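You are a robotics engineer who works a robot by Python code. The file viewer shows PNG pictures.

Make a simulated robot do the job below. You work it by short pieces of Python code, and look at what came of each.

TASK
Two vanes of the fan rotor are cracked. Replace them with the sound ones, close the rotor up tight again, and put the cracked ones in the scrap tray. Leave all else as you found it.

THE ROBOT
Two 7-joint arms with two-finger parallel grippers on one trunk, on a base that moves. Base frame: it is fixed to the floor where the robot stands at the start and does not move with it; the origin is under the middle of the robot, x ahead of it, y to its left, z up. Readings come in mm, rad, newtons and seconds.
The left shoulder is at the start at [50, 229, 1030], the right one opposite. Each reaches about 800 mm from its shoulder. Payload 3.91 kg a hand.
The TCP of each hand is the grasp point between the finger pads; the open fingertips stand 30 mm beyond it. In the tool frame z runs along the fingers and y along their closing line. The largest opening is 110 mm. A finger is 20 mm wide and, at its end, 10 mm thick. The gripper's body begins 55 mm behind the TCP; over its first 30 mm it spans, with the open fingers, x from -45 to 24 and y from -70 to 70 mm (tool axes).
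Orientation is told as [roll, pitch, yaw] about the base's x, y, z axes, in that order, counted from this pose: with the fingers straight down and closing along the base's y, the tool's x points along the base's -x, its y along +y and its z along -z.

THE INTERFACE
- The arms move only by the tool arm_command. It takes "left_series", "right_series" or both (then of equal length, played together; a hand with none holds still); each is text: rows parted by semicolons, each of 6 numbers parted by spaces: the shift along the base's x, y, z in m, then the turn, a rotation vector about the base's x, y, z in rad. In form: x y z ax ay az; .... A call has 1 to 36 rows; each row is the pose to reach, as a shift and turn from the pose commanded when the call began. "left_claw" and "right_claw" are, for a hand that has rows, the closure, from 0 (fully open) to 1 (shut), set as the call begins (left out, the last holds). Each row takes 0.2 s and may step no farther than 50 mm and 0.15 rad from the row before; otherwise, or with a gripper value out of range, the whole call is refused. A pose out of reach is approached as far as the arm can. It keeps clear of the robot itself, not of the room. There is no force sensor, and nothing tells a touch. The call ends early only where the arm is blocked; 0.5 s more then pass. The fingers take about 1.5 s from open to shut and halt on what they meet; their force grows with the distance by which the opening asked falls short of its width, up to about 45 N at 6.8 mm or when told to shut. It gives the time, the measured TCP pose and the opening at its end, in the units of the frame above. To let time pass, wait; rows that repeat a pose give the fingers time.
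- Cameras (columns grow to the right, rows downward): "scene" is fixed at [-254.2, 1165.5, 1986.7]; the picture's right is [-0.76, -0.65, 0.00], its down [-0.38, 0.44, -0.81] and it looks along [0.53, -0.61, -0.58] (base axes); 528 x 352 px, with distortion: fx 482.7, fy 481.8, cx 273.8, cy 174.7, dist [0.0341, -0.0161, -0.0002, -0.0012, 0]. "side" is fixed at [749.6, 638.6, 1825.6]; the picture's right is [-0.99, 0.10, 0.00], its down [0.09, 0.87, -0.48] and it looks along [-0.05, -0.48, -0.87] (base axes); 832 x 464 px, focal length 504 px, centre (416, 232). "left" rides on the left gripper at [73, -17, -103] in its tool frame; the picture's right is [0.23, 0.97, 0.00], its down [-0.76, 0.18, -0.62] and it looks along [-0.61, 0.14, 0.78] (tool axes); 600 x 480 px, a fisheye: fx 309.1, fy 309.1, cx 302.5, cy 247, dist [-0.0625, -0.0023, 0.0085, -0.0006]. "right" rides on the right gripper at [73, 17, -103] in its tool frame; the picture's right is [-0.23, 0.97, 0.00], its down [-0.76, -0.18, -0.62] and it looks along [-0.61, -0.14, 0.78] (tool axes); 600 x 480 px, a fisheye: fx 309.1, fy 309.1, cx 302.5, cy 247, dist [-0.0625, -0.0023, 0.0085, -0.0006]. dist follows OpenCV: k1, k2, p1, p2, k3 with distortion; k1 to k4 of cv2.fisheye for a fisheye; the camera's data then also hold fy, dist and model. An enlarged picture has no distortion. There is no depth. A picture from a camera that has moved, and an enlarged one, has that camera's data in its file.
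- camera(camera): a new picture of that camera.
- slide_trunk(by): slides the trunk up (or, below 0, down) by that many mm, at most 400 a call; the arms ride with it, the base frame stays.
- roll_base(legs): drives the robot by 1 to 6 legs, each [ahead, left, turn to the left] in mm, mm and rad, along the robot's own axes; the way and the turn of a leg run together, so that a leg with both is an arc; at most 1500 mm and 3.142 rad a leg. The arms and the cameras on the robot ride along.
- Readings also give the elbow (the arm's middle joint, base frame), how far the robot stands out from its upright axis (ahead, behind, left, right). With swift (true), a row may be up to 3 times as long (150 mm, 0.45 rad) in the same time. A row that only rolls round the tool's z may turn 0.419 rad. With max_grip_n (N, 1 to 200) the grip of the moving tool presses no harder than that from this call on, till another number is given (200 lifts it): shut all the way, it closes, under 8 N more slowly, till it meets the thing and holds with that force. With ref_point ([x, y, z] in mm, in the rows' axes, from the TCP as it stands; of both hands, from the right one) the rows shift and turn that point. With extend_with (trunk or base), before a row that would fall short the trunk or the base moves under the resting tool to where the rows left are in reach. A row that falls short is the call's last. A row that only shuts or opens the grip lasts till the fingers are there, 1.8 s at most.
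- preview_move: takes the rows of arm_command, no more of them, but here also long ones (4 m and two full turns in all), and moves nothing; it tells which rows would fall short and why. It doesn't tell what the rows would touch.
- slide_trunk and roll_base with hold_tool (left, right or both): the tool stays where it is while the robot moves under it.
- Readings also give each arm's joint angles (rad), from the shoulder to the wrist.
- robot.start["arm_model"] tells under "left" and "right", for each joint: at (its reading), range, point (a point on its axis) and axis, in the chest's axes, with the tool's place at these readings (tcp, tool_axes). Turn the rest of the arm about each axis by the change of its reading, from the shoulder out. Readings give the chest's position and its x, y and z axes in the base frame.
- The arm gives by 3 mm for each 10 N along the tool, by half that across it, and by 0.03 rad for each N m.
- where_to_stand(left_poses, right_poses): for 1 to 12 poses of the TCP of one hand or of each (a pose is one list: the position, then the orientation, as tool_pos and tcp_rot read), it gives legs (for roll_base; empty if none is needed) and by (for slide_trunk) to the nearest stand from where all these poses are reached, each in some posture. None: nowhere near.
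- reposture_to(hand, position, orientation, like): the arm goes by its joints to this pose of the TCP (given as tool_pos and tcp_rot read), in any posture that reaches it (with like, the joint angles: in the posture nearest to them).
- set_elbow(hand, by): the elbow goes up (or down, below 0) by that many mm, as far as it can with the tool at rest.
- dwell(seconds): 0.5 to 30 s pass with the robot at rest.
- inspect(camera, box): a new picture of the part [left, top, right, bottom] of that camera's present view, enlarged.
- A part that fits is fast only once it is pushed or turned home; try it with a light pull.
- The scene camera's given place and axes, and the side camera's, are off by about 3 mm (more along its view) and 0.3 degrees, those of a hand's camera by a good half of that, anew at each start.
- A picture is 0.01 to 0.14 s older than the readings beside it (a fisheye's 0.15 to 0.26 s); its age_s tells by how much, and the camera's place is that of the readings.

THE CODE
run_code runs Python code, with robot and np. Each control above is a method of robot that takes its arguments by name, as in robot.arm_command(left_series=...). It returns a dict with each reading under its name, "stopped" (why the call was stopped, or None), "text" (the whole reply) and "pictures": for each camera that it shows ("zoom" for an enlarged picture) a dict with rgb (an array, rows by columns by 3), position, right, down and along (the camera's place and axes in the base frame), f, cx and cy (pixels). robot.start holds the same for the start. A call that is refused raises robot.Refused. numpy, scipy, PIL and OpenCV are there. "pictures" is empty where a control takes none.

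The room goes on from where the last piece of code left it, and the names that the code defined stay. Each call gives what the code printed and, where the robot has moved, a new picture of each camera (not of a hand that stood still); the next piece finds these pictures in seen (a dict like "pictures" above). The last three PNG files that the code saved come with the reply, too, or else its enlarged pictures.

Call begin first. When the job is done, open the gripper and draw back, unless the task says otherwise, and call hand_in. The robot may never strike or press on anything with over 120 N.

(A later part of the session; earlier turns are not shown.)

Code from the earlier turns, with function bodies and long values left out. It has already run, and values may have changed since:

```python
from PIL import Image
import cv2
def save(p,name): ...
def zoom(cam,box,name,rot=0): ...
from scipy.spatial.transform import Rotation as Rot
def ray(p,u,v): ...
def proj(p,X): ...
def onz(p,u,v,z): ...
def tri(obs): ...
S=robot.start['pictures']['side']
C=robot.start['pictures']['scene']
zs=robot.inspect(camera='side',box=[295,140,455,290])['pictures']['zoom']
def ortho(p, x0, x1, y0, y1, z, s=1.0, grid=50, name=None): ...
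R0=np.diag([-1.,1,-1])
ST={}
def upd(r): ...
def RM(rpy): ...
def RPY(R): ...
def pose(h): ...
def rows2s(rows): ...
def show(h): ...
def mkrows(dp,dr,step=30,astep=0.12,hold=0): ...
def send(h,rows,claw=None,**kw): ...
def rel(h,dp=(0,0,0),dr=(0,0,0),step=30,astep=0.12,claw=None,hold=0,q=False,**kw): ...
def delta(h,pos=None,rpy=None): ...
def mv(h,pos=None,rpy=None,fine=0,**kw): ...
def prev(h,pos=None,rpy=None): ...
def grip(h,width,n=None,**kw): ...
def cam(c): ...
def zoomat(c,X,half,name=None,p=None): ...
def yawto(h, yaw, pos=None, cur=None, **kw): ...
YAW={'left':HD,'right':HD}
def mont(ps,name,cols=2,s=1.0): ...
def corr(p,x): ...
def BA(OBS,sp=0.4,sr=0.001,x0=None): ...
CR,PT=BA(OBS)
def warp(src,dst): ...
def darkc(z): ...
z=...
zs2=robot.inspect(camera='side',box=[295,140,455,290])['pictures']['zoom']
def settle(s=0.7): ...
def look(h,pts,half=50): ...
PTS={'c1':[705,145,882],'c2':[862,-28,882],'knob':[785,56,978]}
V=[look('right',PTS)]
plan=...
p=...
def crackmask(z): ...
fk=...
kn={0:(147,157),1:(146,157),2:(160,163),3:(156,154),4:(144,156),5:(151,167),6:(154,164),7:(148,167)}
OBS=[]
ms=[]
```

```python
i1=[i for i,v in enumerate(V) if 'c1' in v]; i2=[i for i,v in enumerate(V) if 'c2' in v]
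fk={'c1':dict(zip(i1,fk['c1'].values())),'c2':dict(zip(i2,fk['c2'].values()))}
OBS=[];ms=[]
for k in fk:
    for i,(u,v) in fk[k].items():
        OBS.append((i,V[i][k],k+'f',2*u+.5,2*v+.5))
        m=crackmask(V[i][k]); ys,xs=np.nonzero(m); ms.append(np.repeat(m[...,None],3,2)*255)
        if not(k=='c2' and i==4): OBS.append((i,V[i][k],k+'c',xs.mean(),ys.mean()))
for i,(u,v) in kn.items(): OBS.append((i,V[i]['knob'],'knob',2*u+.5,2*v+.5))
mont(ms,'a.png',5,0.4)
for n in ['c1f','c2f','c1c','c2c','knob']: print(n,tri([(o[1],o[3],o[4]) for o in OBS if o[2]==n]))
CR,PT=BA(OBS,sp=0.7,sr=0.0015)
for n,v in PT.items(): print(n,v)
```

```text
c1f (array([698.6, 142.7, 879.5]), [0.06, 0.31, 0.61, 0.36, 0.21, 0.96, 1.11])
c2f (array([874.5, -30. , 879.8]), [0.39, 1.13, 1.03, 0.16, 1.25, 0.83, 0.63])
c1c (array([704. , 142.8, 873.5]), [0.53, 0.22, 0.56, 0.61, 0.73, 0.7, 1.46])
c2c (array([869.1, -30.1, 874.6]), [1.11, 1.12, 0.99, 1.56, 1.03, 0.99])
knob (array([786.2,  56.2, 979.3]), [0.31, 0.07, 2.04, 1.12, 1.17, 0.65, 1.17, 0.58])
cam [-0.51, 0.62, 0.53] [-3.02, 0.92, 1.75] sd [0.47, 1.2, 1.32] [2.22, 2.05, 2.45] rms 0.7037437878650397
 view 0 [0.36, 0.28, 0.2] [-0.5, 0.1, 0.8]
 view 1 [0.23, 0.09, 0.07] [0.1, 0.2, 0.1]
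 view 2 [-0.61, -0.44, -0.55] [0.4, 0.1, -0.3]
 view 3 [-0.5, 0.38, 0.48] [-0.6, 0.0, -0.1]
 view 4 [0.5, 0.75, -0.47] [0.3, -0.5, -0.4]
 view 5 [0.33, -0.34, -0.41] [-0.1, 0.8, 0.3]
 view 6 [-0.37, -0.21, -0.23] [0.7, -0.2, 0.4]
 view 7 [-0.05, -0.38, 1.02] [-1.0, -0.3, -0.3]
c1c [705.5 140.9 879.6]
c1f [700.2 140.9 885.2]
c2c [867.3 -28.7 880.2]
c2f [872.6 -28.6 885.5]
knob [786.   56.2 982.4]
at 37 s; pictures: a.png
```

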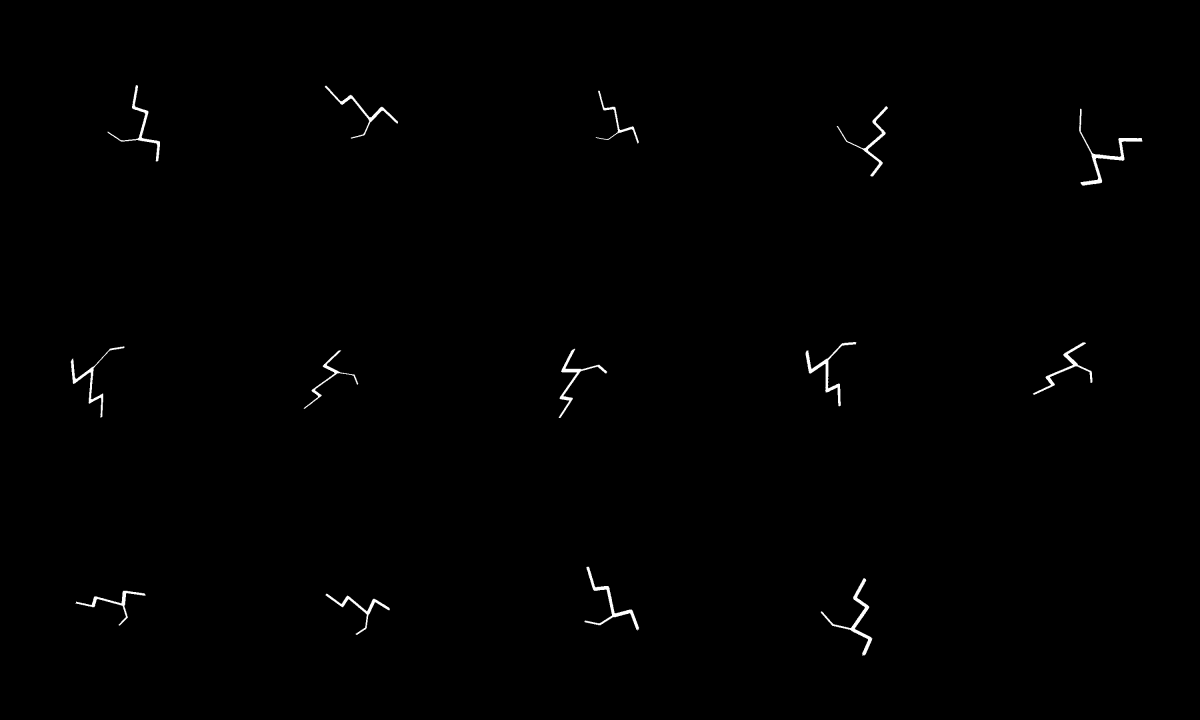

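```python
CMD={h:pose(h) for h in('left','right')}
RES={'left':[],'right':[]}
def send(h,rows,claw=None,**kw):
    rows=[np.round(r,5) for r in rows]
    a={h+'_series':rows2s(rows)}
    if claw is not None: a[h+'_claw']=float(claw)
    r=upd(robot.arm_command(**a,**kw)); ST['last']=r
    p,R=CMD[h]; L=rows[-1]; dR=Rot.from_rotvec(L[3:]).as_matrix()
    if r['stopped']:
        print('STOPPED:',r['stopped'],r['text'][:600]); CMD[h]=pose(h); RES[h].clear()
    else:
        if 'ref_point' in kw:
            c=np.array(kw['ref_point'],float); CMD[h]=(p+c+L[:3]*1000-dR@c,dR@R)
        else: CMD[h]=(p+L[:3]*1000,dR@R)
    return r
def err(h):
    p,R=pose(h); return np.r_[p-CMD[h][0],Rot.from_matrix(R@CMD[h][1].T).as_rotvec()*1000]
def show(h):
    print(h,np.array(ST[h+'_tool_pos']),' '.join('%.3f'%x for x in ST[h+'_tcp_rot']),'w',ST[h+'_grip_width'],'err',err(h),'j',' '.join('%.2f'%x for x in ST[h+'_joint angles']),'t',ST['time_s'],ST['stopped'] or '')
def delta(h,pos=None,rpy=None):
    p,R=CMD[h]
    dp=np.zeros(3) if pos is None else np.array(pos,float)-p
    if rpy is None: dr=np.zeros(3)
    else:
        Rt=RM(rpy) if np.ndim(rpy)==1 else rpy
        dr=Rot.from_matrix(Rt@R.T).as_rotvec()
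    return dp,dr
def look(h,pts,half=50):
    settle(); p=cam(h); d=dict(pose=pose(h),cmd=CMD[h],full=p,j=list(ST[h+'_joint angles']))
    RES[h].append(err(h))
    for k,X in pts.items():
        u,v=proj(p,X)[0]
        if 40<u<560 and 25<v<300: d[k]=zoomat(h,X,half,p=p)
    return d
def tiltR(yaw,t):
    # lean the fingers by t toward the hand's heading (t>0: fingers point forward)
    return Rot.from_euler('z',yaw).as_matrix()@Rot.from_euler('y',-t).as_matrix()@R0
PTS={'c1':[702,142,882],'c2':[870,-29,882],'knob':[786,56,980]}
n0=len(V)
for pos,yaw,t in [([690,-40,1040],0.8,0.0),([670,-50,1010],0.75,0.5),([640,30,1020],0.2,0.4),([690,120,1030],-0.7,0.2),([740,170,1080],-1.3,0.0),([830,-60,1060],-1.3,-0.3),([720,-110,1020],-0.5,0.0)]:
    if pos[2]<1050: pass
    p0=CMD['right'][0]
    if np.linalg.norm(np.array(pos)[:2]-p0[:2])>100: mv('right',[p0[0],p0[1],1070],q=True); mv('right',[pos[0],pos[1],1070],tiltR(yaw,t),q=True)
    mv('right',pos,tiltR(yaw,t)); YAW['right']=yaw
    V.append(look('right',PTS)); print(list(V[-1].keys()))
W=V[n0:]
blank=np.zeros((600,600,3),np.uint8)
mont([v.get('knob',blank) for v in W],'a.png',4,0.5); mont([v.get('c1',blank) for v in W],'b.png',4,0.5); mont([v.get('c2',blank) for v in W],'c.png',4,0.5)
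print(np.array(RES['right']))
```

```text
right [ 690.2  -38.7 1040.1] -0.003 -0.001 0.802 w 109.9 err [ 0.2  1.3  0.1 -1.4 -2.8  2. ] j 1.89 0.60 -1.62 1.91 -1.28 1.61 -2.41 t 39.8 
['pose', 'cmd', 'full', 'j', 'c1', 'c2']
right [ 669.6  -50.2 1008.8] 0.001 -0.503 0.746 w 109.9 err [-0.4 -0.2 -1.2  2.7 -1.6 -3.5] j 1.84 0.87 -1.66 2.38 -1.80 1.26 -2.08 t 41.8 
['pose', 'cmd', 'full', 'j', 'c1', 'c2', 'knob']
right [ 638.9   28.8 1021.3] -0.001 -0.405 0.194 w 109.9 err [-1.1 -1.2  1.3  0.1 -5.1 -6.4] j 1.92 0.36 -1.63 2.15 -1.66 1.55 -1.32 t 43.9 
['pose', 'cmd', 'full', 'j', 'c1', 'c2', 'knob']
right [ 689.6  120.9 1031.4] -0.001 -0.204 -0.698 w 109.9 err [-0.4  0.9  1.4 -3.3 -2.4  1.8] j 1.89 -0.00 -1.67 1.42 -1.39 1.67 -0.82 t 48.3 
['pose', 'cmd', 'full', 'j', 'c1', 'c2', 'knob']
right [ 739.6  171.5 1080. ] -0.005 -0.002 -1.303 w 109.9 err [-0.4  1.5  0.  -3.3  4.3 -3. ] j 1.89 -0.16 -1.60 0.89 -1.27 1.71 -0.55 t 50.6 
['pose', 'cmd', 'full', 'j', 'c1', 'c2', 'knob']
right [ 830.9  -60.9 1058.5] 0.003 0.299 -1.300 w 109.9 err [ 0.9 -0.9 -1.5 -0.2 -3.  -0.9] j 1.76 0.63 -1.51 1.36 -1.23 1.57 -0.85 t 54.8 
['pose', 'cmd', 'full', 'j', 'c2', 'knob']
right [ 720.5 -109.5 1018.5] -0.004 -0.003 -0.505 w 109.9 err [ 0.5  0.5 -1.5 -5.  -0.7 -5. ] j 1.76 0.81 -1.54 1.94 -1.38 1.69 -1.27 t 58.9 
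['pose', 'cmd', 'full', 'j', 'c2']
[[ 0.3  1.3  0.5 -1.4 -2.8  2. ]
 [ 0.  -0.1 -1.  -0.1  2.7 -3. ]
 [-1.2 -1.2  1.2  0.6 -2.9 -1. ]
 [-0.5  0.7  1.5 -3.3 -2.4  1.8]
 [-0.4  1.2 -0.1 -2.   3.6 -2. ]
 [ 0.7 -0.9 -1.5 -0.2 -3.  -0.9]
 [ 0.6  0.4 -1.6 -4.   1.1 -5. ]]
at 60 s; pictures: scene, right, side, a.png, b.png, c.png
```

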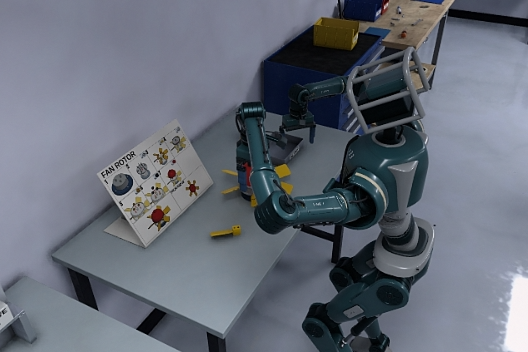

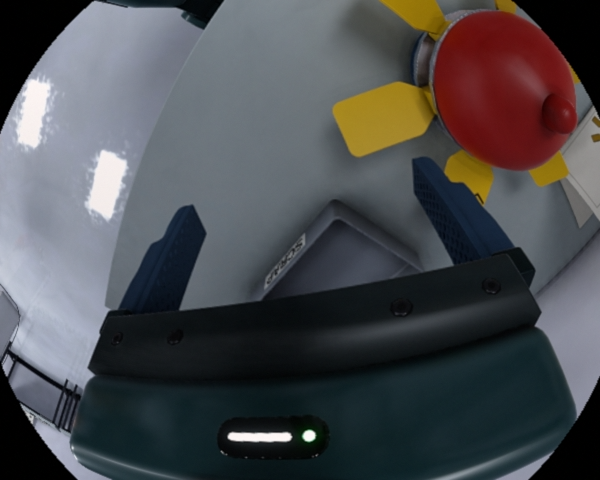

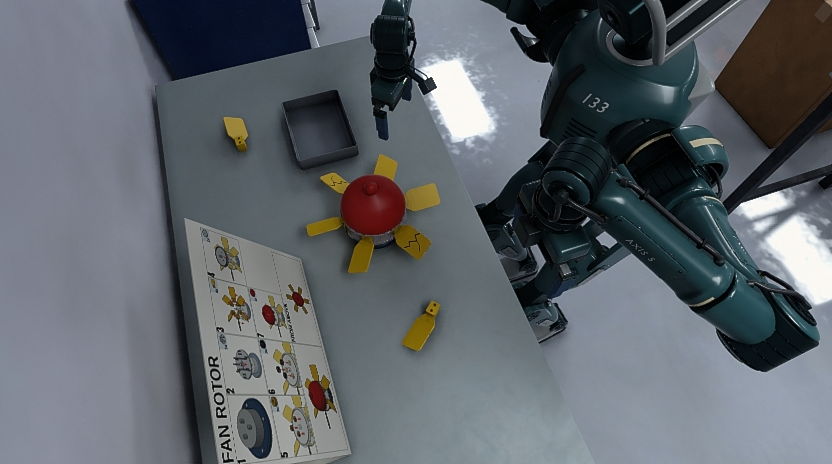

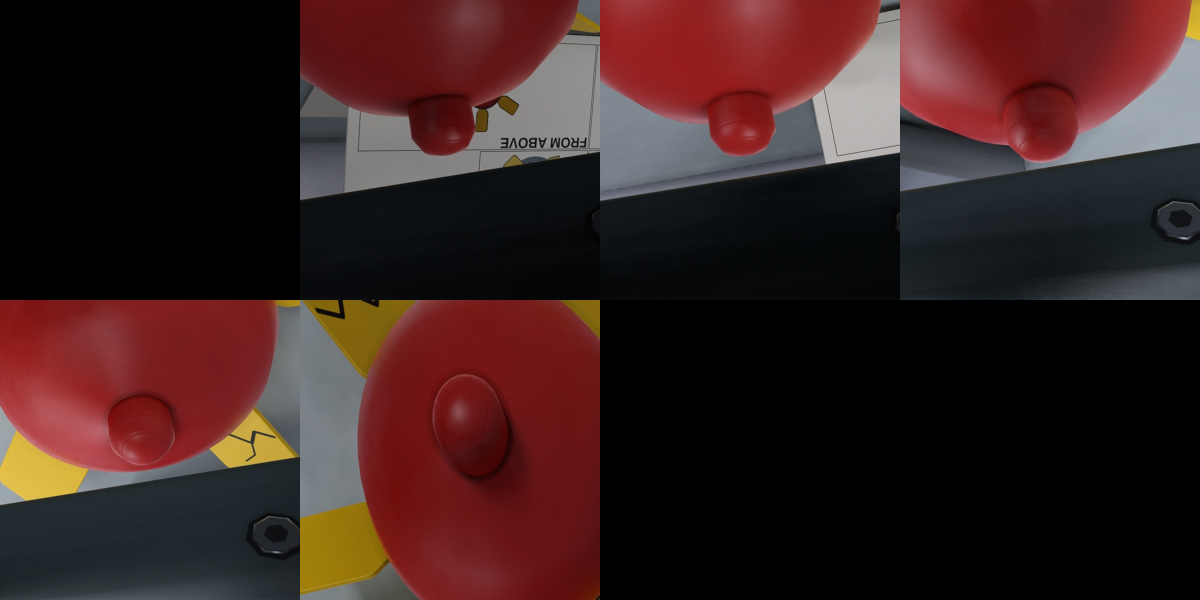

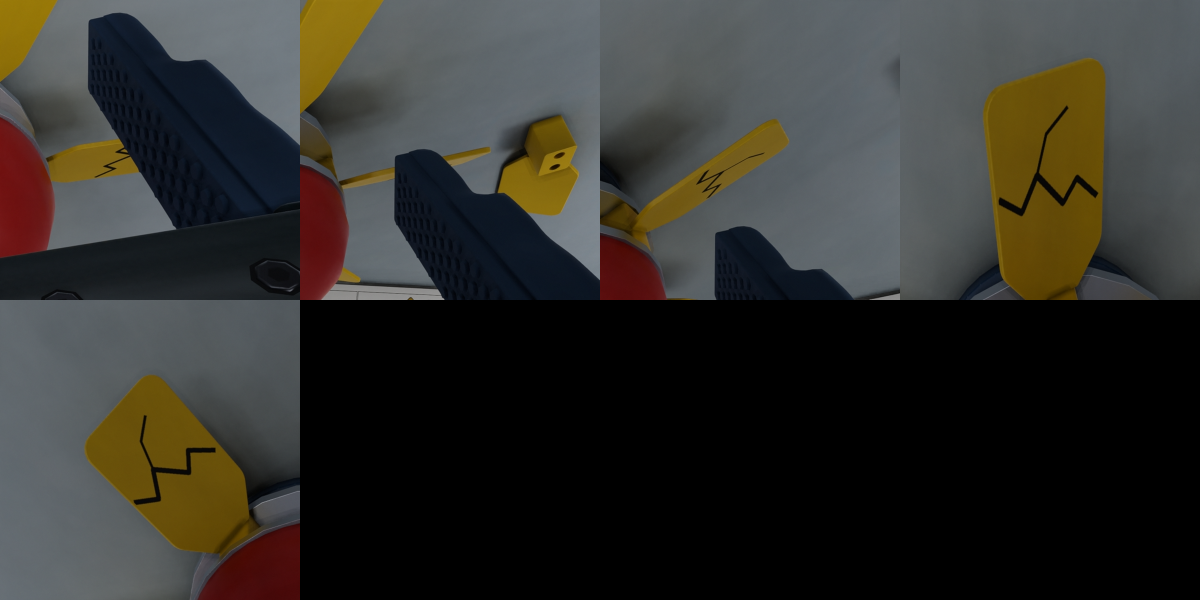

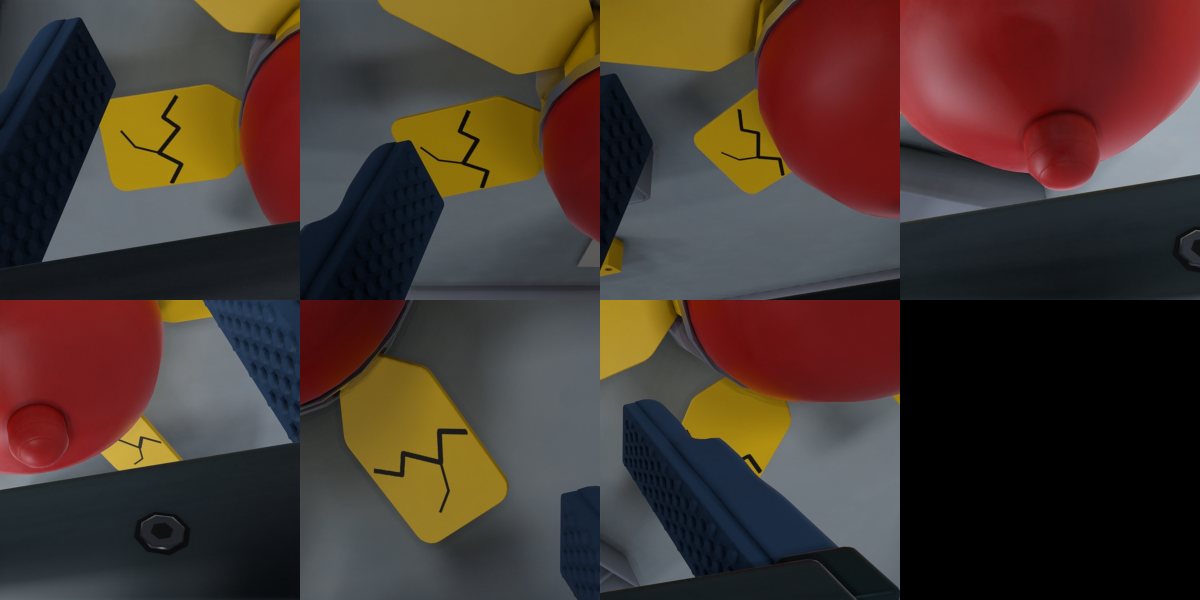

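```python
add={'c1':{2:(121,172),3:(137,175),4:(153,168)},'c2':{0:(159,152),1:(163,163),2:(158,156),4:(139,146),5:(141,163)}}
O2=[o for o in OBS if o[2] in('c1f','c2f','c1c','c2c')]
for k in add:
    for i,(u,v) in add[k].items(): O2.append((n0+i,W[i][k],k+'f',2*u+.5,2*v+.5))
for k,i in [('c1',3),('c1',4),('c2',0),('c2',5)]:
    m=crackmask(W[i][k]); ys,xs=np.nonzero(m); O2.append((n0+i,W[i][k],k+'c',xs.mean(),ys.mean()))
CR,PT=BA(O2,sp=0.7,sr=0.0015)
for n,v in PT.items(): print(n,v)
def cr(p): return corr(p,CR)
def vslice(p,c,r0,r1,z0,z1,s=4,name=None,grid=10):
    # resample onto the vertical plane through c facing the camera
    c=np.array(c,float); d=c[:2]-np.array(p['position'])[:2]; d/=np.linalg.norm(d); t=np.array([d[1],-d[0]])
    H=int((z1-z0)*s); Wd=int((r1-r0)*s)
    Z,Rr=np.meshgrid(z1-(np.arange(H)+.5)/s,r0+(np.arange(Wd)+.5)/s,indexing='ij')
    X=np.stack([c[0]+Rr*t[0],c[1]+Rr*t[1],Z],-1).reshape(-1,3)
    uv=proj(p,X).astype(np.float32)
    im=cv2.remap(np.asarray(p['rgb']).astype(np.uint8),uv[:,0].reshape(H,Wd),uv[:,1].reshape(H,Wd),cv2.INTER_CUBIC)
    for z in np.arange(np.ceil(z0/grid)*grid,z1,grid):
        r=min(int((z1-z)*s),H-1); im[r,::5]=(0,255,255); cv2.putText(im,str(int(z)),(0,r),0,0.35,(0,255,0),1)
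    for x in np.arange(np.ceil(r0/grid)*grid,r1,grid):
        cc=min(int((x-r0)*s),Wd-1); im[::5,cc]=(0,255,255); cv2.putText(im,str(int(x)),(cc,10),0,0.35,(0,255,0),1)
    if name: Image.fromarray(im).save(name)
    return im
mont([vslice(cr(W[i]['knob']),[786.2,56.2],-30,30,940,1005,8) for i in(1,2)],'a.png')
mont([vslice(cr(W[i]['full']),[786.2,56.2],-100,100,790,1005,3,grid=20) for i in(1,2)],'b.png')
```

```text
cam [-0.26, 0.79, 1.56] [-2.48, 1.02, 0.87] sd [0.71, 0.94, 1.2] [2.19, 2.27, 2.36] rms 0.7618435899446535
 view 0 [0.3, 0.4, 0.18] [-0.5, 0.2, 0.5]
 view 1 [0.22, 0.08, 0.0] [-0.1, 0.3, 0.0]
 view 2 [-0.44, -0.27, -0.39] [0.5, -0.2, -0.8]
 view 3 [-0.44, 0.43, 0.47] [-0.7, -0.4, -0.7]
 view 4 [-0.07, 0.35, -0.0] [-0.4, 0.2, -0.3]
 view 5 [0.24, -0.25, -0.06] [0.4, 0.4, 0.1]
 view 6 [-0.44, -0.34, -0.24] [0.5, -0.7, 0.1]
 view 7 [-0.22, -0.23, 0.81] [-0.2, -0.2, -0.1]
 view 8 [-0.43, -0.16, -0.08] [0.3, -0.7, 0.1]
 view 9 [0.2, 0.15, 0.07] [-0.2, 0.3, -0.0]
 view 10 [0.31, 0.47, -0.1] [-0.6, 0.2, 0.4]
 view 11 [-0.01, -0.12, -0.06] [0.2, 0.0, -0.0]
 view 12 [0.48, -0.37, -0.27] [0.3, 0.5, 1.0]
 view 13 [0.23, 0.03, -0.0] [-0.1, 0.3, 0.1]
c1c [706.1 139.8 881.9]
c1f [700.3 140.4 885.6]
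c2c [866.5 -27.8 881.8]
c2f [872.1 -28.4 885.8]
at 60 s; pictures: a.png, b.png
```

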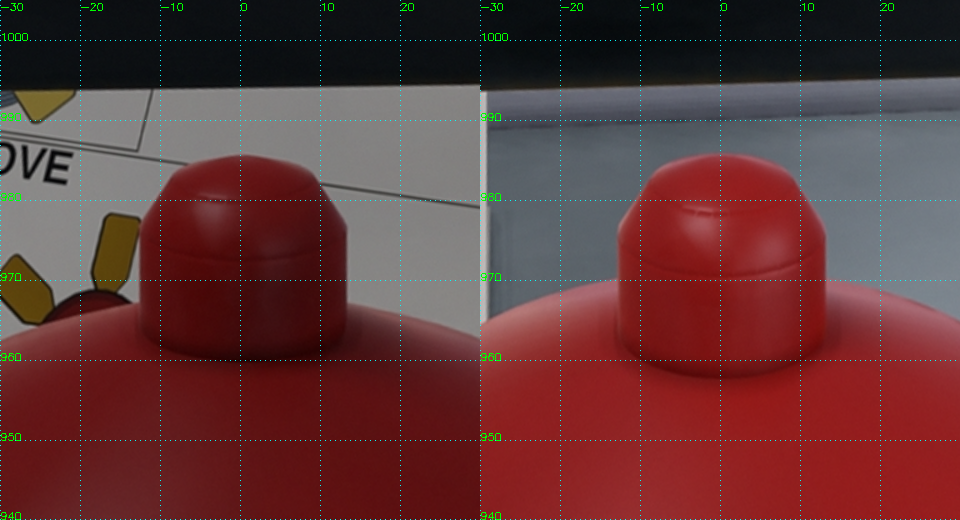

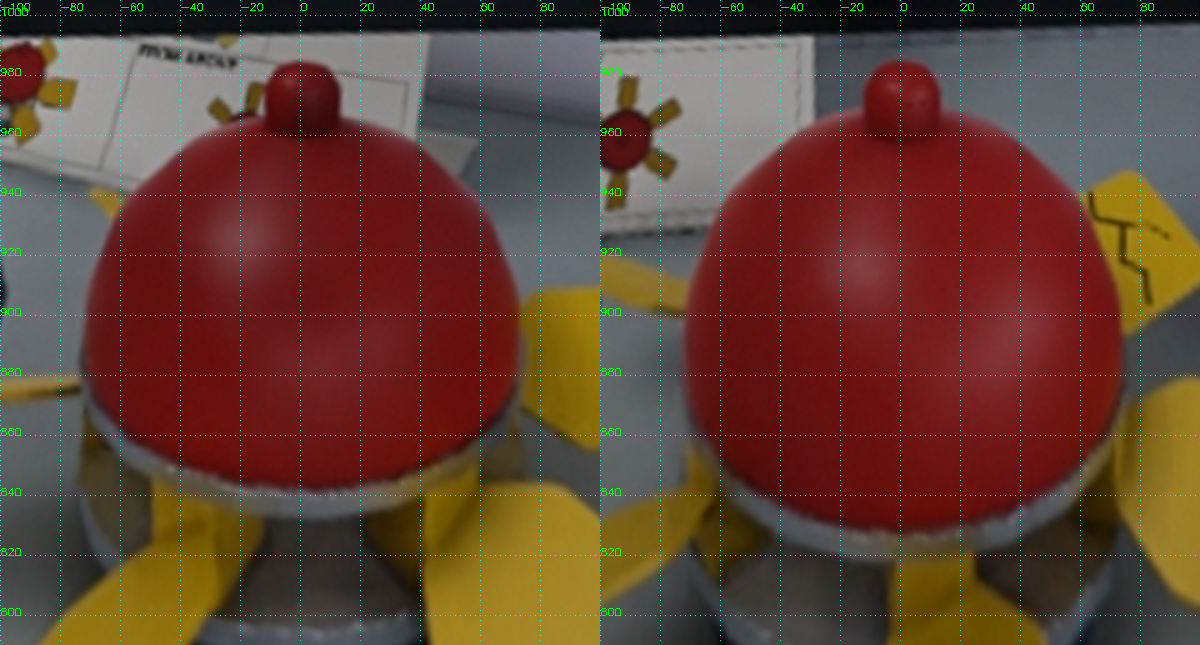

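```python
AX=np.array([786.2,56.1])
mv('right',[720,-110,1060],q=True)
mv('right',[*AX,1050],[0,0,-0.3],claw=1-44/110); YAW['right']=-0.3
mv('right',[*AX,1018]); settle(); show('right')
def draw(p,X,col=(0,255,0),im=None,closed=False,pts=False):
    if im is None: im=np.ascontiguousarray(np.asarray(p['rgb']).astype(np.uint8))
    uv=proj(p,X)
    if pts:
        for u,v in uv: cv2.drawMarker(im,(int(round(u)),int(round(v))),col,cv2.MARKER_CROSS,9,1)
    else: cv2.polylines(im,[np.round(uv*16).astype(np.int32)],closed,col,1,cv2.LINE_AA,4)
    return im
def circ(c,r,n=60,R=np.eye(3)):
    a=np.linspace(0,2*np.pi,n+1); return np.array(c,float)+np.stack([r*np.cos(a),r*np.sin(a),0*a],1)@R.T
CAMP={'right':np.array([72.6,17.7,-102.3])}
def toolpic(p,h='right'):
    # the picture's camera in tool axes (nominal mount + fitted correction)
    q=dict(p); s=1 if h=='right' else -1
    al=np.array([-0.6072,-0.1415*s,0.7818]); ri=np.array([-0.227*s,0.9739,0]); al/=np.linalg.norm(al); ri-=al*(ri@al); ri/=np.linalg.norm(ri)
    q['position']=np.array([73,17*s,-103.]); q['along']=al; q['right']=ri; q['down']=np.cross(al,ri)
    return corr(q,CR) if h=='right' else q
z=zoomat('right',[*AX,985],80); zt=toolpic(z); w=ST['right_grip_width']/2
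im=draw(cr(z),circ([*AX,977],13))
for s in(1,-1): im=draw(zt,[[10,s*w,-20],[10,s*w,30],[-10,s*w,30],[-10,s*w,-20]],(255,255,0),im)
Image.fromarray(im).save('a.png')
```

```text
right [ 786.4   54.  1050. ] -0.005 0.005 -0.302 w 44.3 err [ 0.2 -2.1  0.  -3.3  6.3 -2. ] j 1.78 0.22 -1.53 1.25 -1.40 1.72 -1.57 t 62.0 
right [ 785.1   54.5 1019.1] 0.000 0.002 -0.301 w 44.3 err [-1.1 -1.6  1.1  0.6  1.9 -1. ] j 1.74 0.24 -1.57 1.29 -1.42 1.65 -1.55 t 62.8 
right [ 784.9   54.3 1019.4] 0.000 0.002 -0.301 w 44.3 err [-1.3 -1.8  1.4  0.6  1.9 -1. ] j 1.74 0.24 -1.57 1.29 -1.42 1.65 -1.55 t 63.5
at 63 s; pictures: scene, right, side, a.png
```

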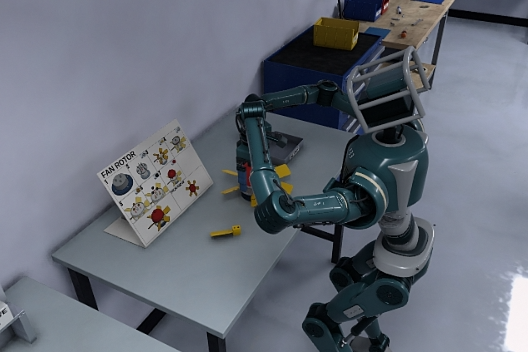

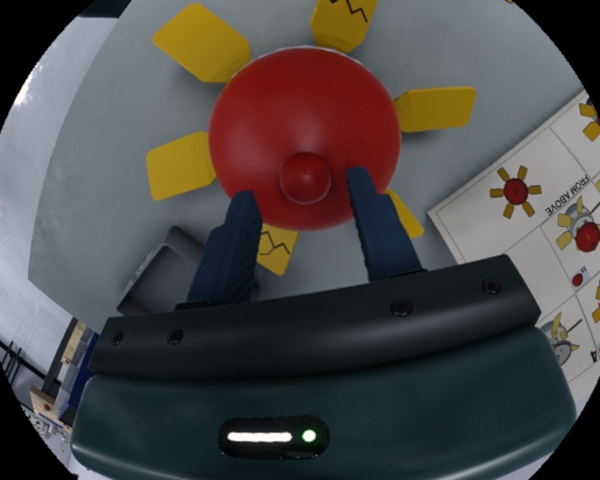

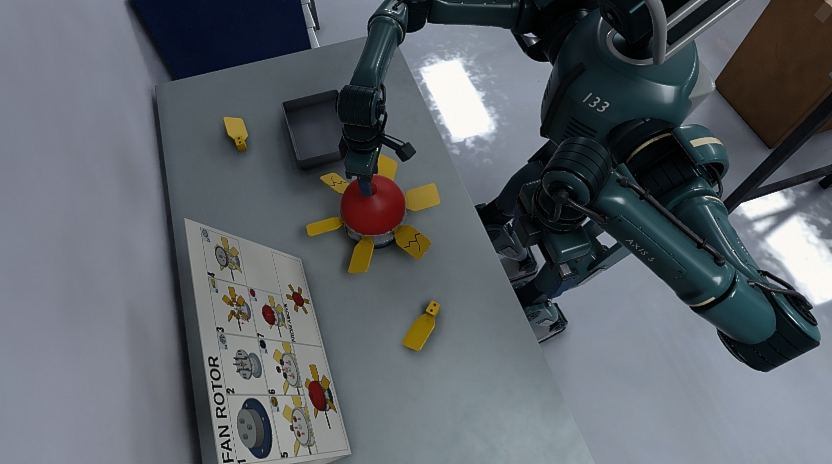

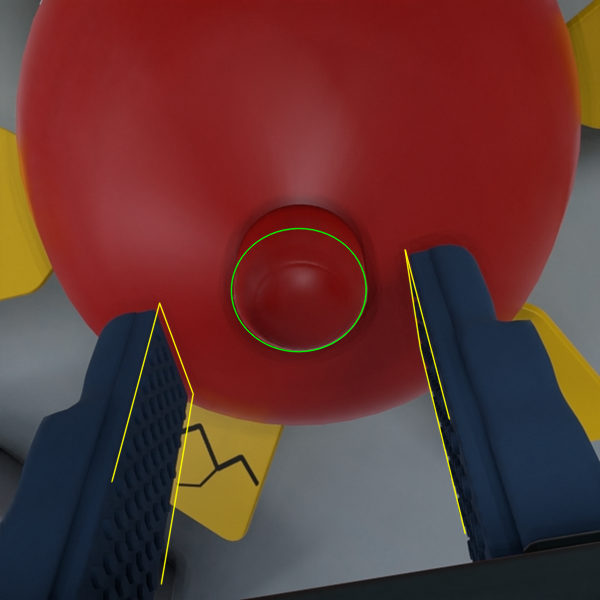

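```python
mv('right',[*AX,996.5],step=12)
grip('right',0,n=40); settle(); show('right')
CAPGRIP=dict(cmd=CMD['right'],pose=pose('right'),w=ST['right_grip_width'])
CAPGRIP['z']=zoomat('right',[*AX,950],130,'a.png')
rel('right',[0,0,6],step=2); settle(); show('right')
zoomat('right',[*AX,950],130,'b.png')
zz=zoomat('side',[*AX,920],50,'c.png',p=S)
```

```text
right [785.5  56.6 997.8] 0.000 0.000 -0.301 w 44.3 err [-0.7  0.5  1.3 -0.   0.  -1. ] j 1.71 0.24 -1.59 1.30 -1.45 1.62 -1.55 t 64.2 
right [785.5  56.7 997.6] -0.004 -0.001 -0.298 w 24.6 err [-0.7  0.6  1.1 -4.1  0.2  2. ] j 1.71 0.24 -1.59 1.30 -1.45 1.62 -1.55 t 65.3 
right [785.5  56.7 997.6] -0.004 -0.001 -0.298 w 24.6 err [-0.7  0.6  1.1 -4.1  0.2  2. ] j 1.71 0.24 -1.59 1.30 -1.45 1.62 -1.55 t 66.0 
right [ 786.6   56.  1003.9] -0.001 0.000 -0.303 w 24.6 err [ 0.4 -0.1  1.4 -1.   0.3 -3. ] j 1.72 0.24 -1.58 1.29 -1.44 1.63 -1.55 t 66.9 
right [ 786.4   56.1 1003.8] 0.000 -0.001 -0.300 w 24.6 err [ 0.2  0.   1.3 -0.3 -1.   0. ] j 1.72 0.24 -1.59 1.29 -1.44 1.63 -1.55 t 67.6
at 68 s; pictures: scene, right, side, a.png, b.png, c.png
```

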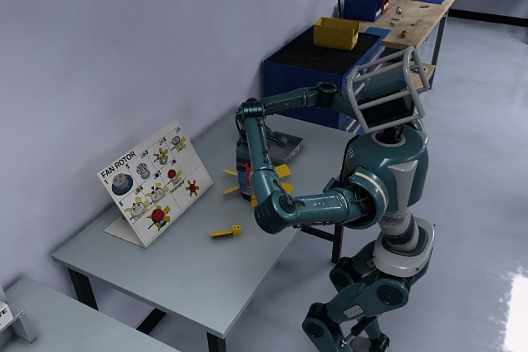

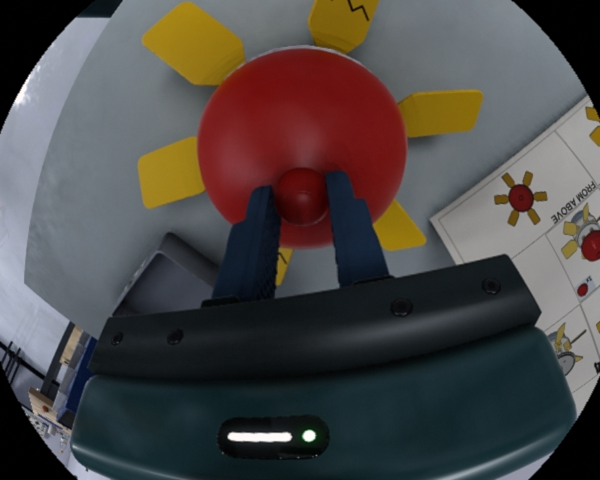

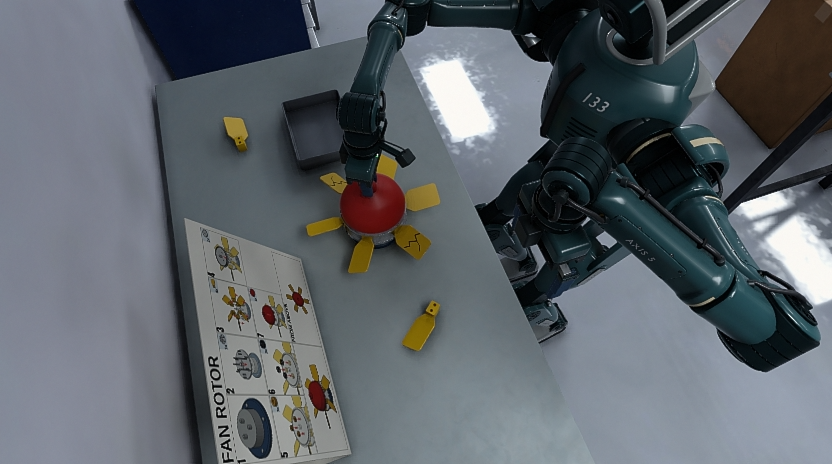

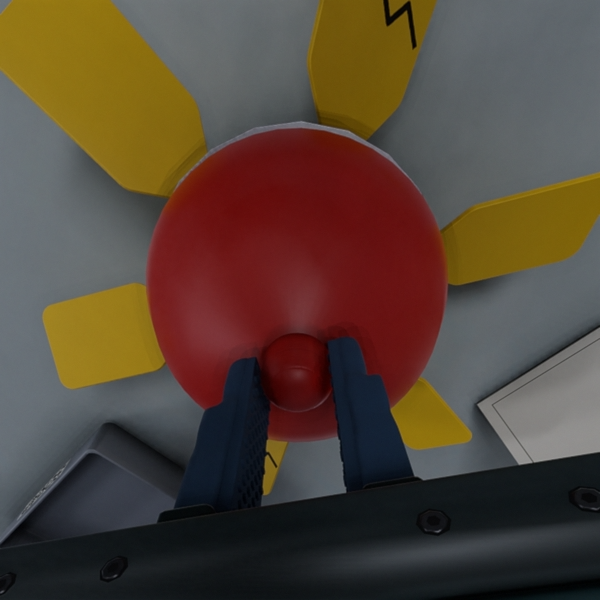

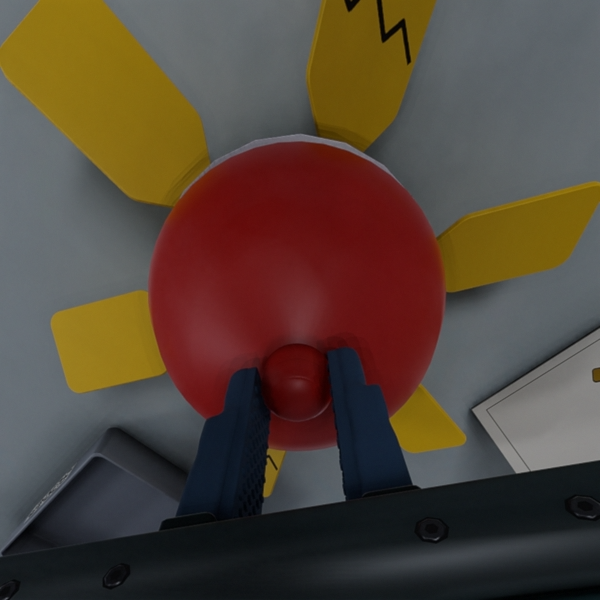

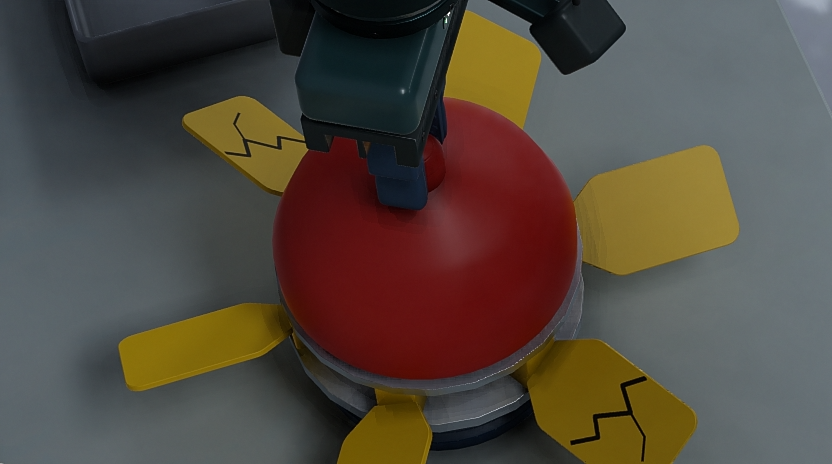

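```python
rel('right',[0,0,24],step=6,q=True); rel('right',[0,0,50],step=15)
mv('right',[765,-440,1076],step=30); settle()
zz=zoomat('side',[*AX,900],40,'a.png',p=S)
zc=zoomat('scene',[*AX,900],24,'b.png',p=C)
```

```text
right [ 785.3   55.2 1077.7] -0.001 0.001 -0.300 w 24.6 err [-0.9 -0.9  1.2 -0.7  1.3  0. ] j 1.83 0.21 -1.52 1.22 -1.37 1.76 -1.59 t 69.9 
right [ 763.  -437.8 1075.2] -0.001 0.001 -0.300 w 24.6 err [-2.   2.2 -0.8 -0.7  1.3  0. ] j 1.83 1.44 -1.42 1.59 -1.53 1.97 -2.45 t 73.7
at 74 s; pictures: scene, right, side, a.png, b.png
```

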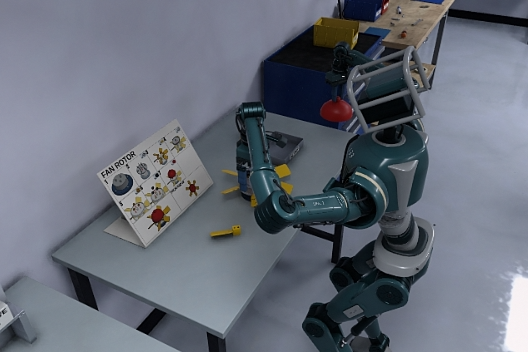

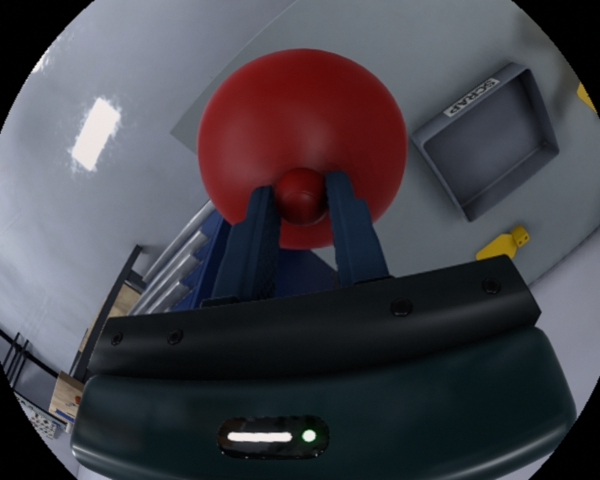

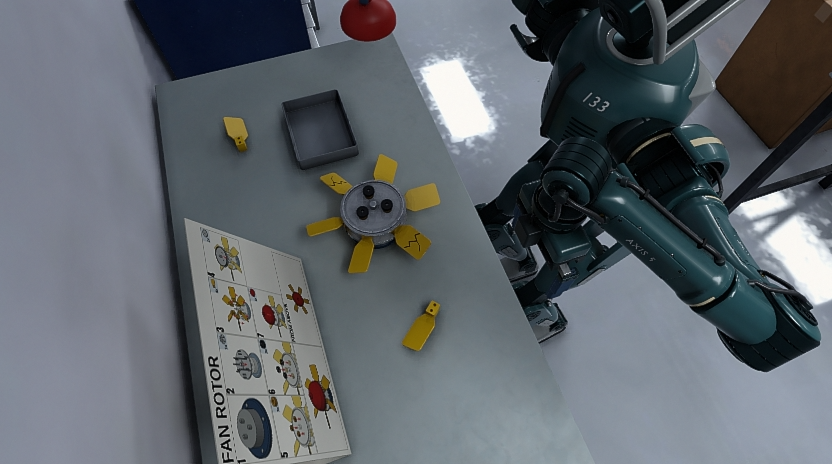

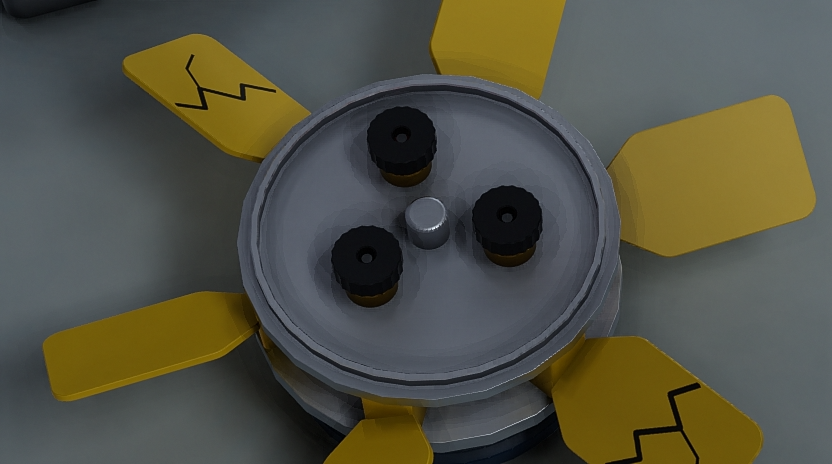

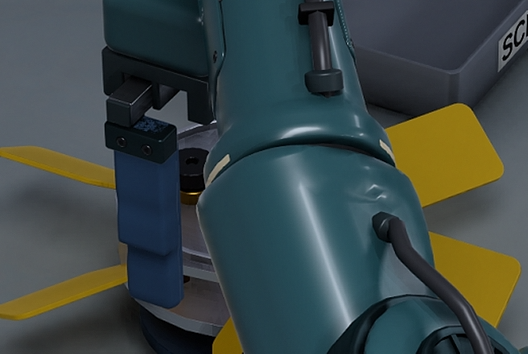

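```python
p=cam('right'); Xc=onz(cr(p),170,131,820); print(Xc)
za=zoomat('right',Xc,30,'a.png',p=p)
mv('right',[765,-440,960],step=25); settle()
p2=cam('right'); zb=zoomat('right',Xc,40,'b.png',p=p2)
```

```text
[ 701.  -595.7  820. ]
right [ 761.7 -438.9  959.6] 0.000 0.001 -0.303 w 24.6 err [-3.3  1.1 -0.4  0.3  1.  -3. ] j 1.59 1.53 -1.54 1.70 -1.56 1.63 -2.45 t 75.9
at 77 s; pictures: scene, right, side, a.png, b.png
```

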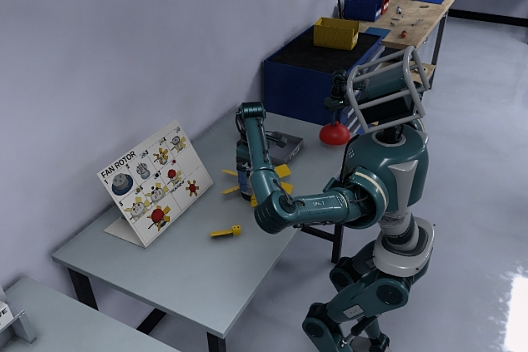

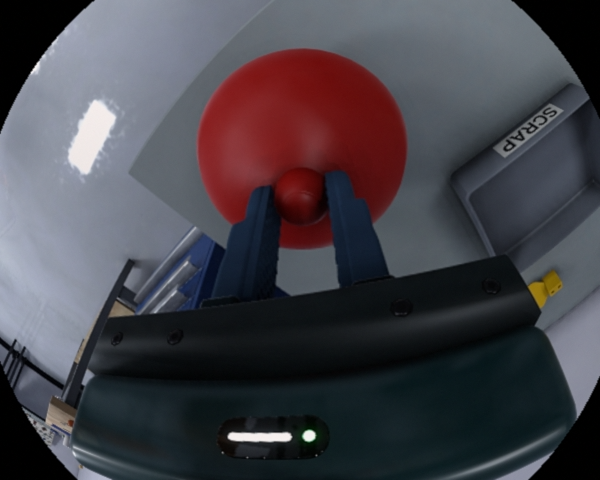

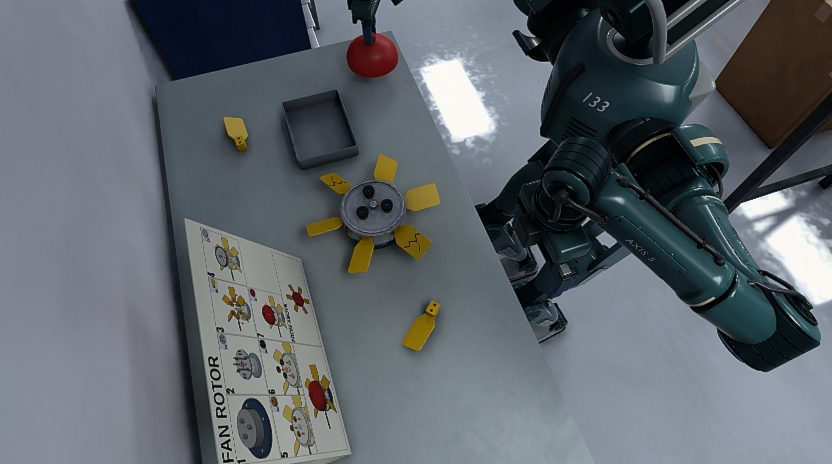

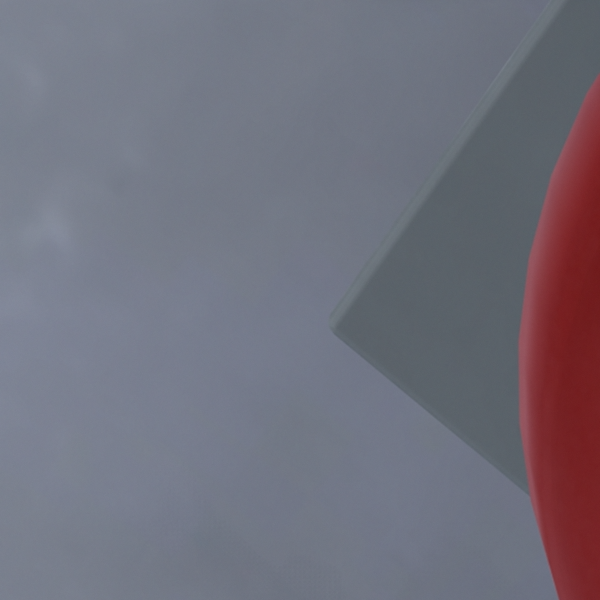

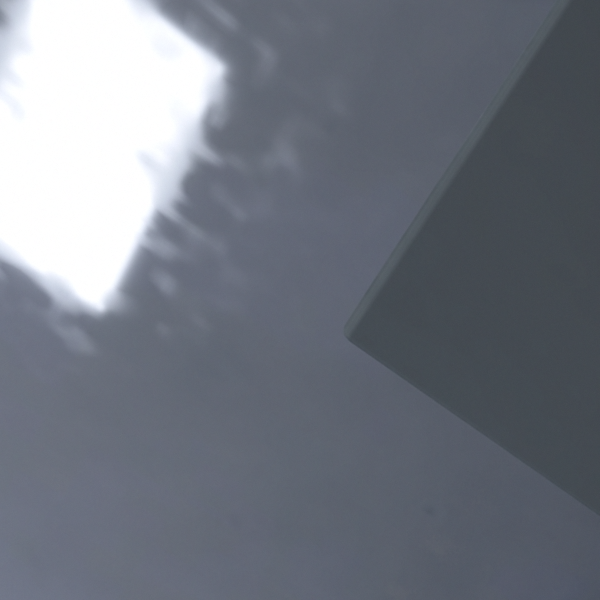

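```python
print(tri([(cr(za),333,327),(cr(zb),347,335)]),tri([(cr(za),333,327),(cr(zb),347,335),(S,391.5,31.5)]))
def touch(h,zmin,step=1.5,thr=2.2,base=None,verbose=True):
    settle(0.5); e0=err(h)[2] if base is None else base; log=[]
    while CMD[h][0][2]-step>=zmin-1e-6:
        r=rel(h,[0,0,-step],q=True); e=err(h); log.append((round(CMD[h][0][2],1),round(float(e[2]),1)))
        if r['stopped'] or e[2]-e0>thr: break
    if verbose: print('base %.1f'%e0,' '.join('%.1f:%.1f'%l for l in log))
    show(h); return log
mv('right',[765,-440,932],step=10)
log=touch('right',908,1.5,2.5)
```

```text
(array([ 702.3, -594.3,  825.2]), [0.18, 0.18]) (array([ 699. , -601.4,  813.1]), [3.55, 3.87, 6.97])
right [ 763.3 -438.4  933. ] -0.001 0.001 -0.301 w 24.6 err [-1.7  1.6  1.  -0.7  1.3 -1. ] j 1.54 1.53 -1.57 1.69 -1.58 1.55 -2.45 t 77.5 
base 1.2 930.5:0.1 929.0:2.0 927.5:1.1 926.0:1.0 924.5:1.4 923.0:0.7 921.5:0.4 920.0:-0.2 918.5:0.4 917.0:1.7 915.5:2.4 914.0:3.8
right [ 764.3 -440.4  917.8] -0.001 0.000 -0.300 w 24.6 err [-0.7 -0.4  3.8 -1.   0.3  0. ] j 1.51 1.52 -1.58 1.68 -1.58 1.50 -2.46 t 83.3
at 83 s; pictures: scene, right, side
```

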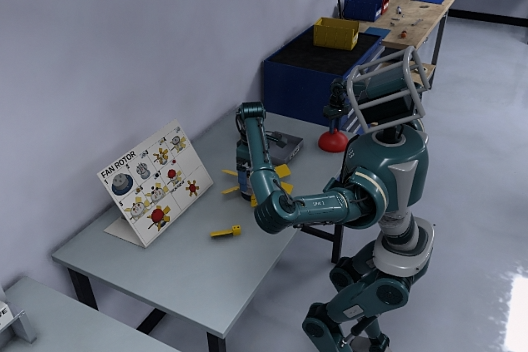

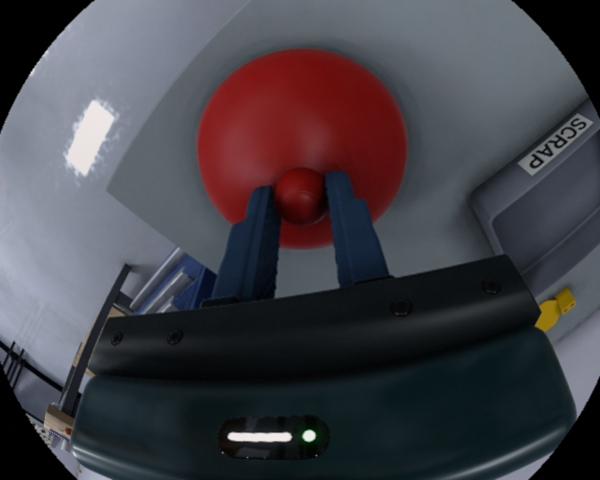

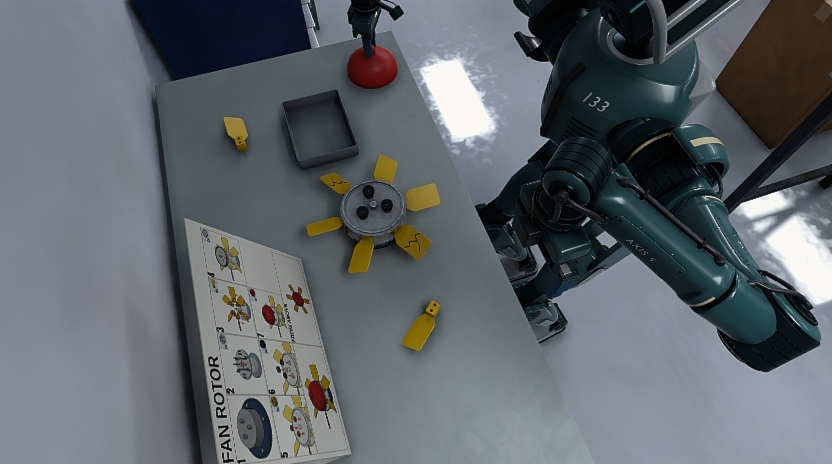

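```python
mv('right',[765,-440,916.5]); CAPPUT=CMD['right']
grip('right',50); rel('right',[0,0,70],step=20,q=True)
mv('right',[786,56,1000],claw=1-60/110)
def lookz(h,X,half):
    settle(); p=cam(h); z=zoomat(h,X,half,p=p); RES[h].append(err(h))
    return dict(pose=pose(h),cmd=CMD[h],full=p,z=z,err=err(h))
N=[]
for pos,yaw,t in [([775,60,985],-0.3,0),([740,70,985],-0.3,0.45),([786,75,985],-1.6,0),([796,66,985],-2.8,0),([790,45,985],-3.9,0)]:
    if t==0: yawto('right',yaw,pos,astep=0.14)
    else: mv('right',pos,tiltR(yaw,t))
    N.append(lookz('right',[*AX,912],75))
mont([n['z'] for n in N[:4]],'a.png'); save(N[4]['z'],'b.png')
```

```text
right [ 764.1 -438.3  916.9] -0.001 0.000 -0.300 w 24.6 err [-0.9  1.7  0.4 -1.   0.3  0. ] j 1.51 1.52 -1.58 1.68 -1.58 1.50 -2.45 t 83.7 
right [ 763.3 -440.5  916.5] -0.002 0.003 -0.301 w 50.6 err [-1.7 -0.5  0.  -1.   3.5 -1. ] j 1.51 1.52 -1.58 1.68 -1.58 1.50 -2.45 t 84.5 
right [ 787.6   54.2 1002.9] -0.004 0.003 -0.301 w 59.7 err [ 1.6 -1.8  2.9 -2.9  4.  -1. ] j 1.67 0.24 -1.51 1.29 -1.50 1.69 -1.55 t 89.7 
right [775.5  59.6 985.3] -0.002 0.001 -0.301 w 59.7 err [ 0.5 -0.4  0.3 -1.6  1.5 -1. ] j 1.65 0.24 -1.52 1.35 -1.52 1.66 -1.51 t 90.2 
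right [738.9  70.7 983.8] 0.007 -0.451 -0.304 w 59.7 err [-1.1  0.7 -1.2  5.7 -2.8 -0.9] j 1.75 0.17 -1.67 1.67 -1.81 1.67 -1.13 t 92.3 
right [785.7  75.7 985.5] -0.003 -0.003 -1.606 w 59.7 err [-0.3  0.7  0.5 -2.9  3.1 -6. ] j 1.62 0.17 -1.48 1.24 -1.55 1.68 -0.25 t 95.5 
right [794.7  66.  984.9] -0.001 -0.002 -2.806 w 59.7 err [-1.3  0.  -0.1  0.3  2.2 -6. ] j 1.62 0.19 -1.49 1.22 -1.55 1.68 0.92 t 98.3 
right [788.   44.4 985.3] -0.005 0.002 2.380 w 59.7 err [-2.  -0.6  0.3  2.2 -4.9 -3.2] j 1.62 0.28 -1.49 1.34 -1.54 1.67 2.05 t 100.9
at 102 s; pictures: scene, right, side, a.png, b.png
```

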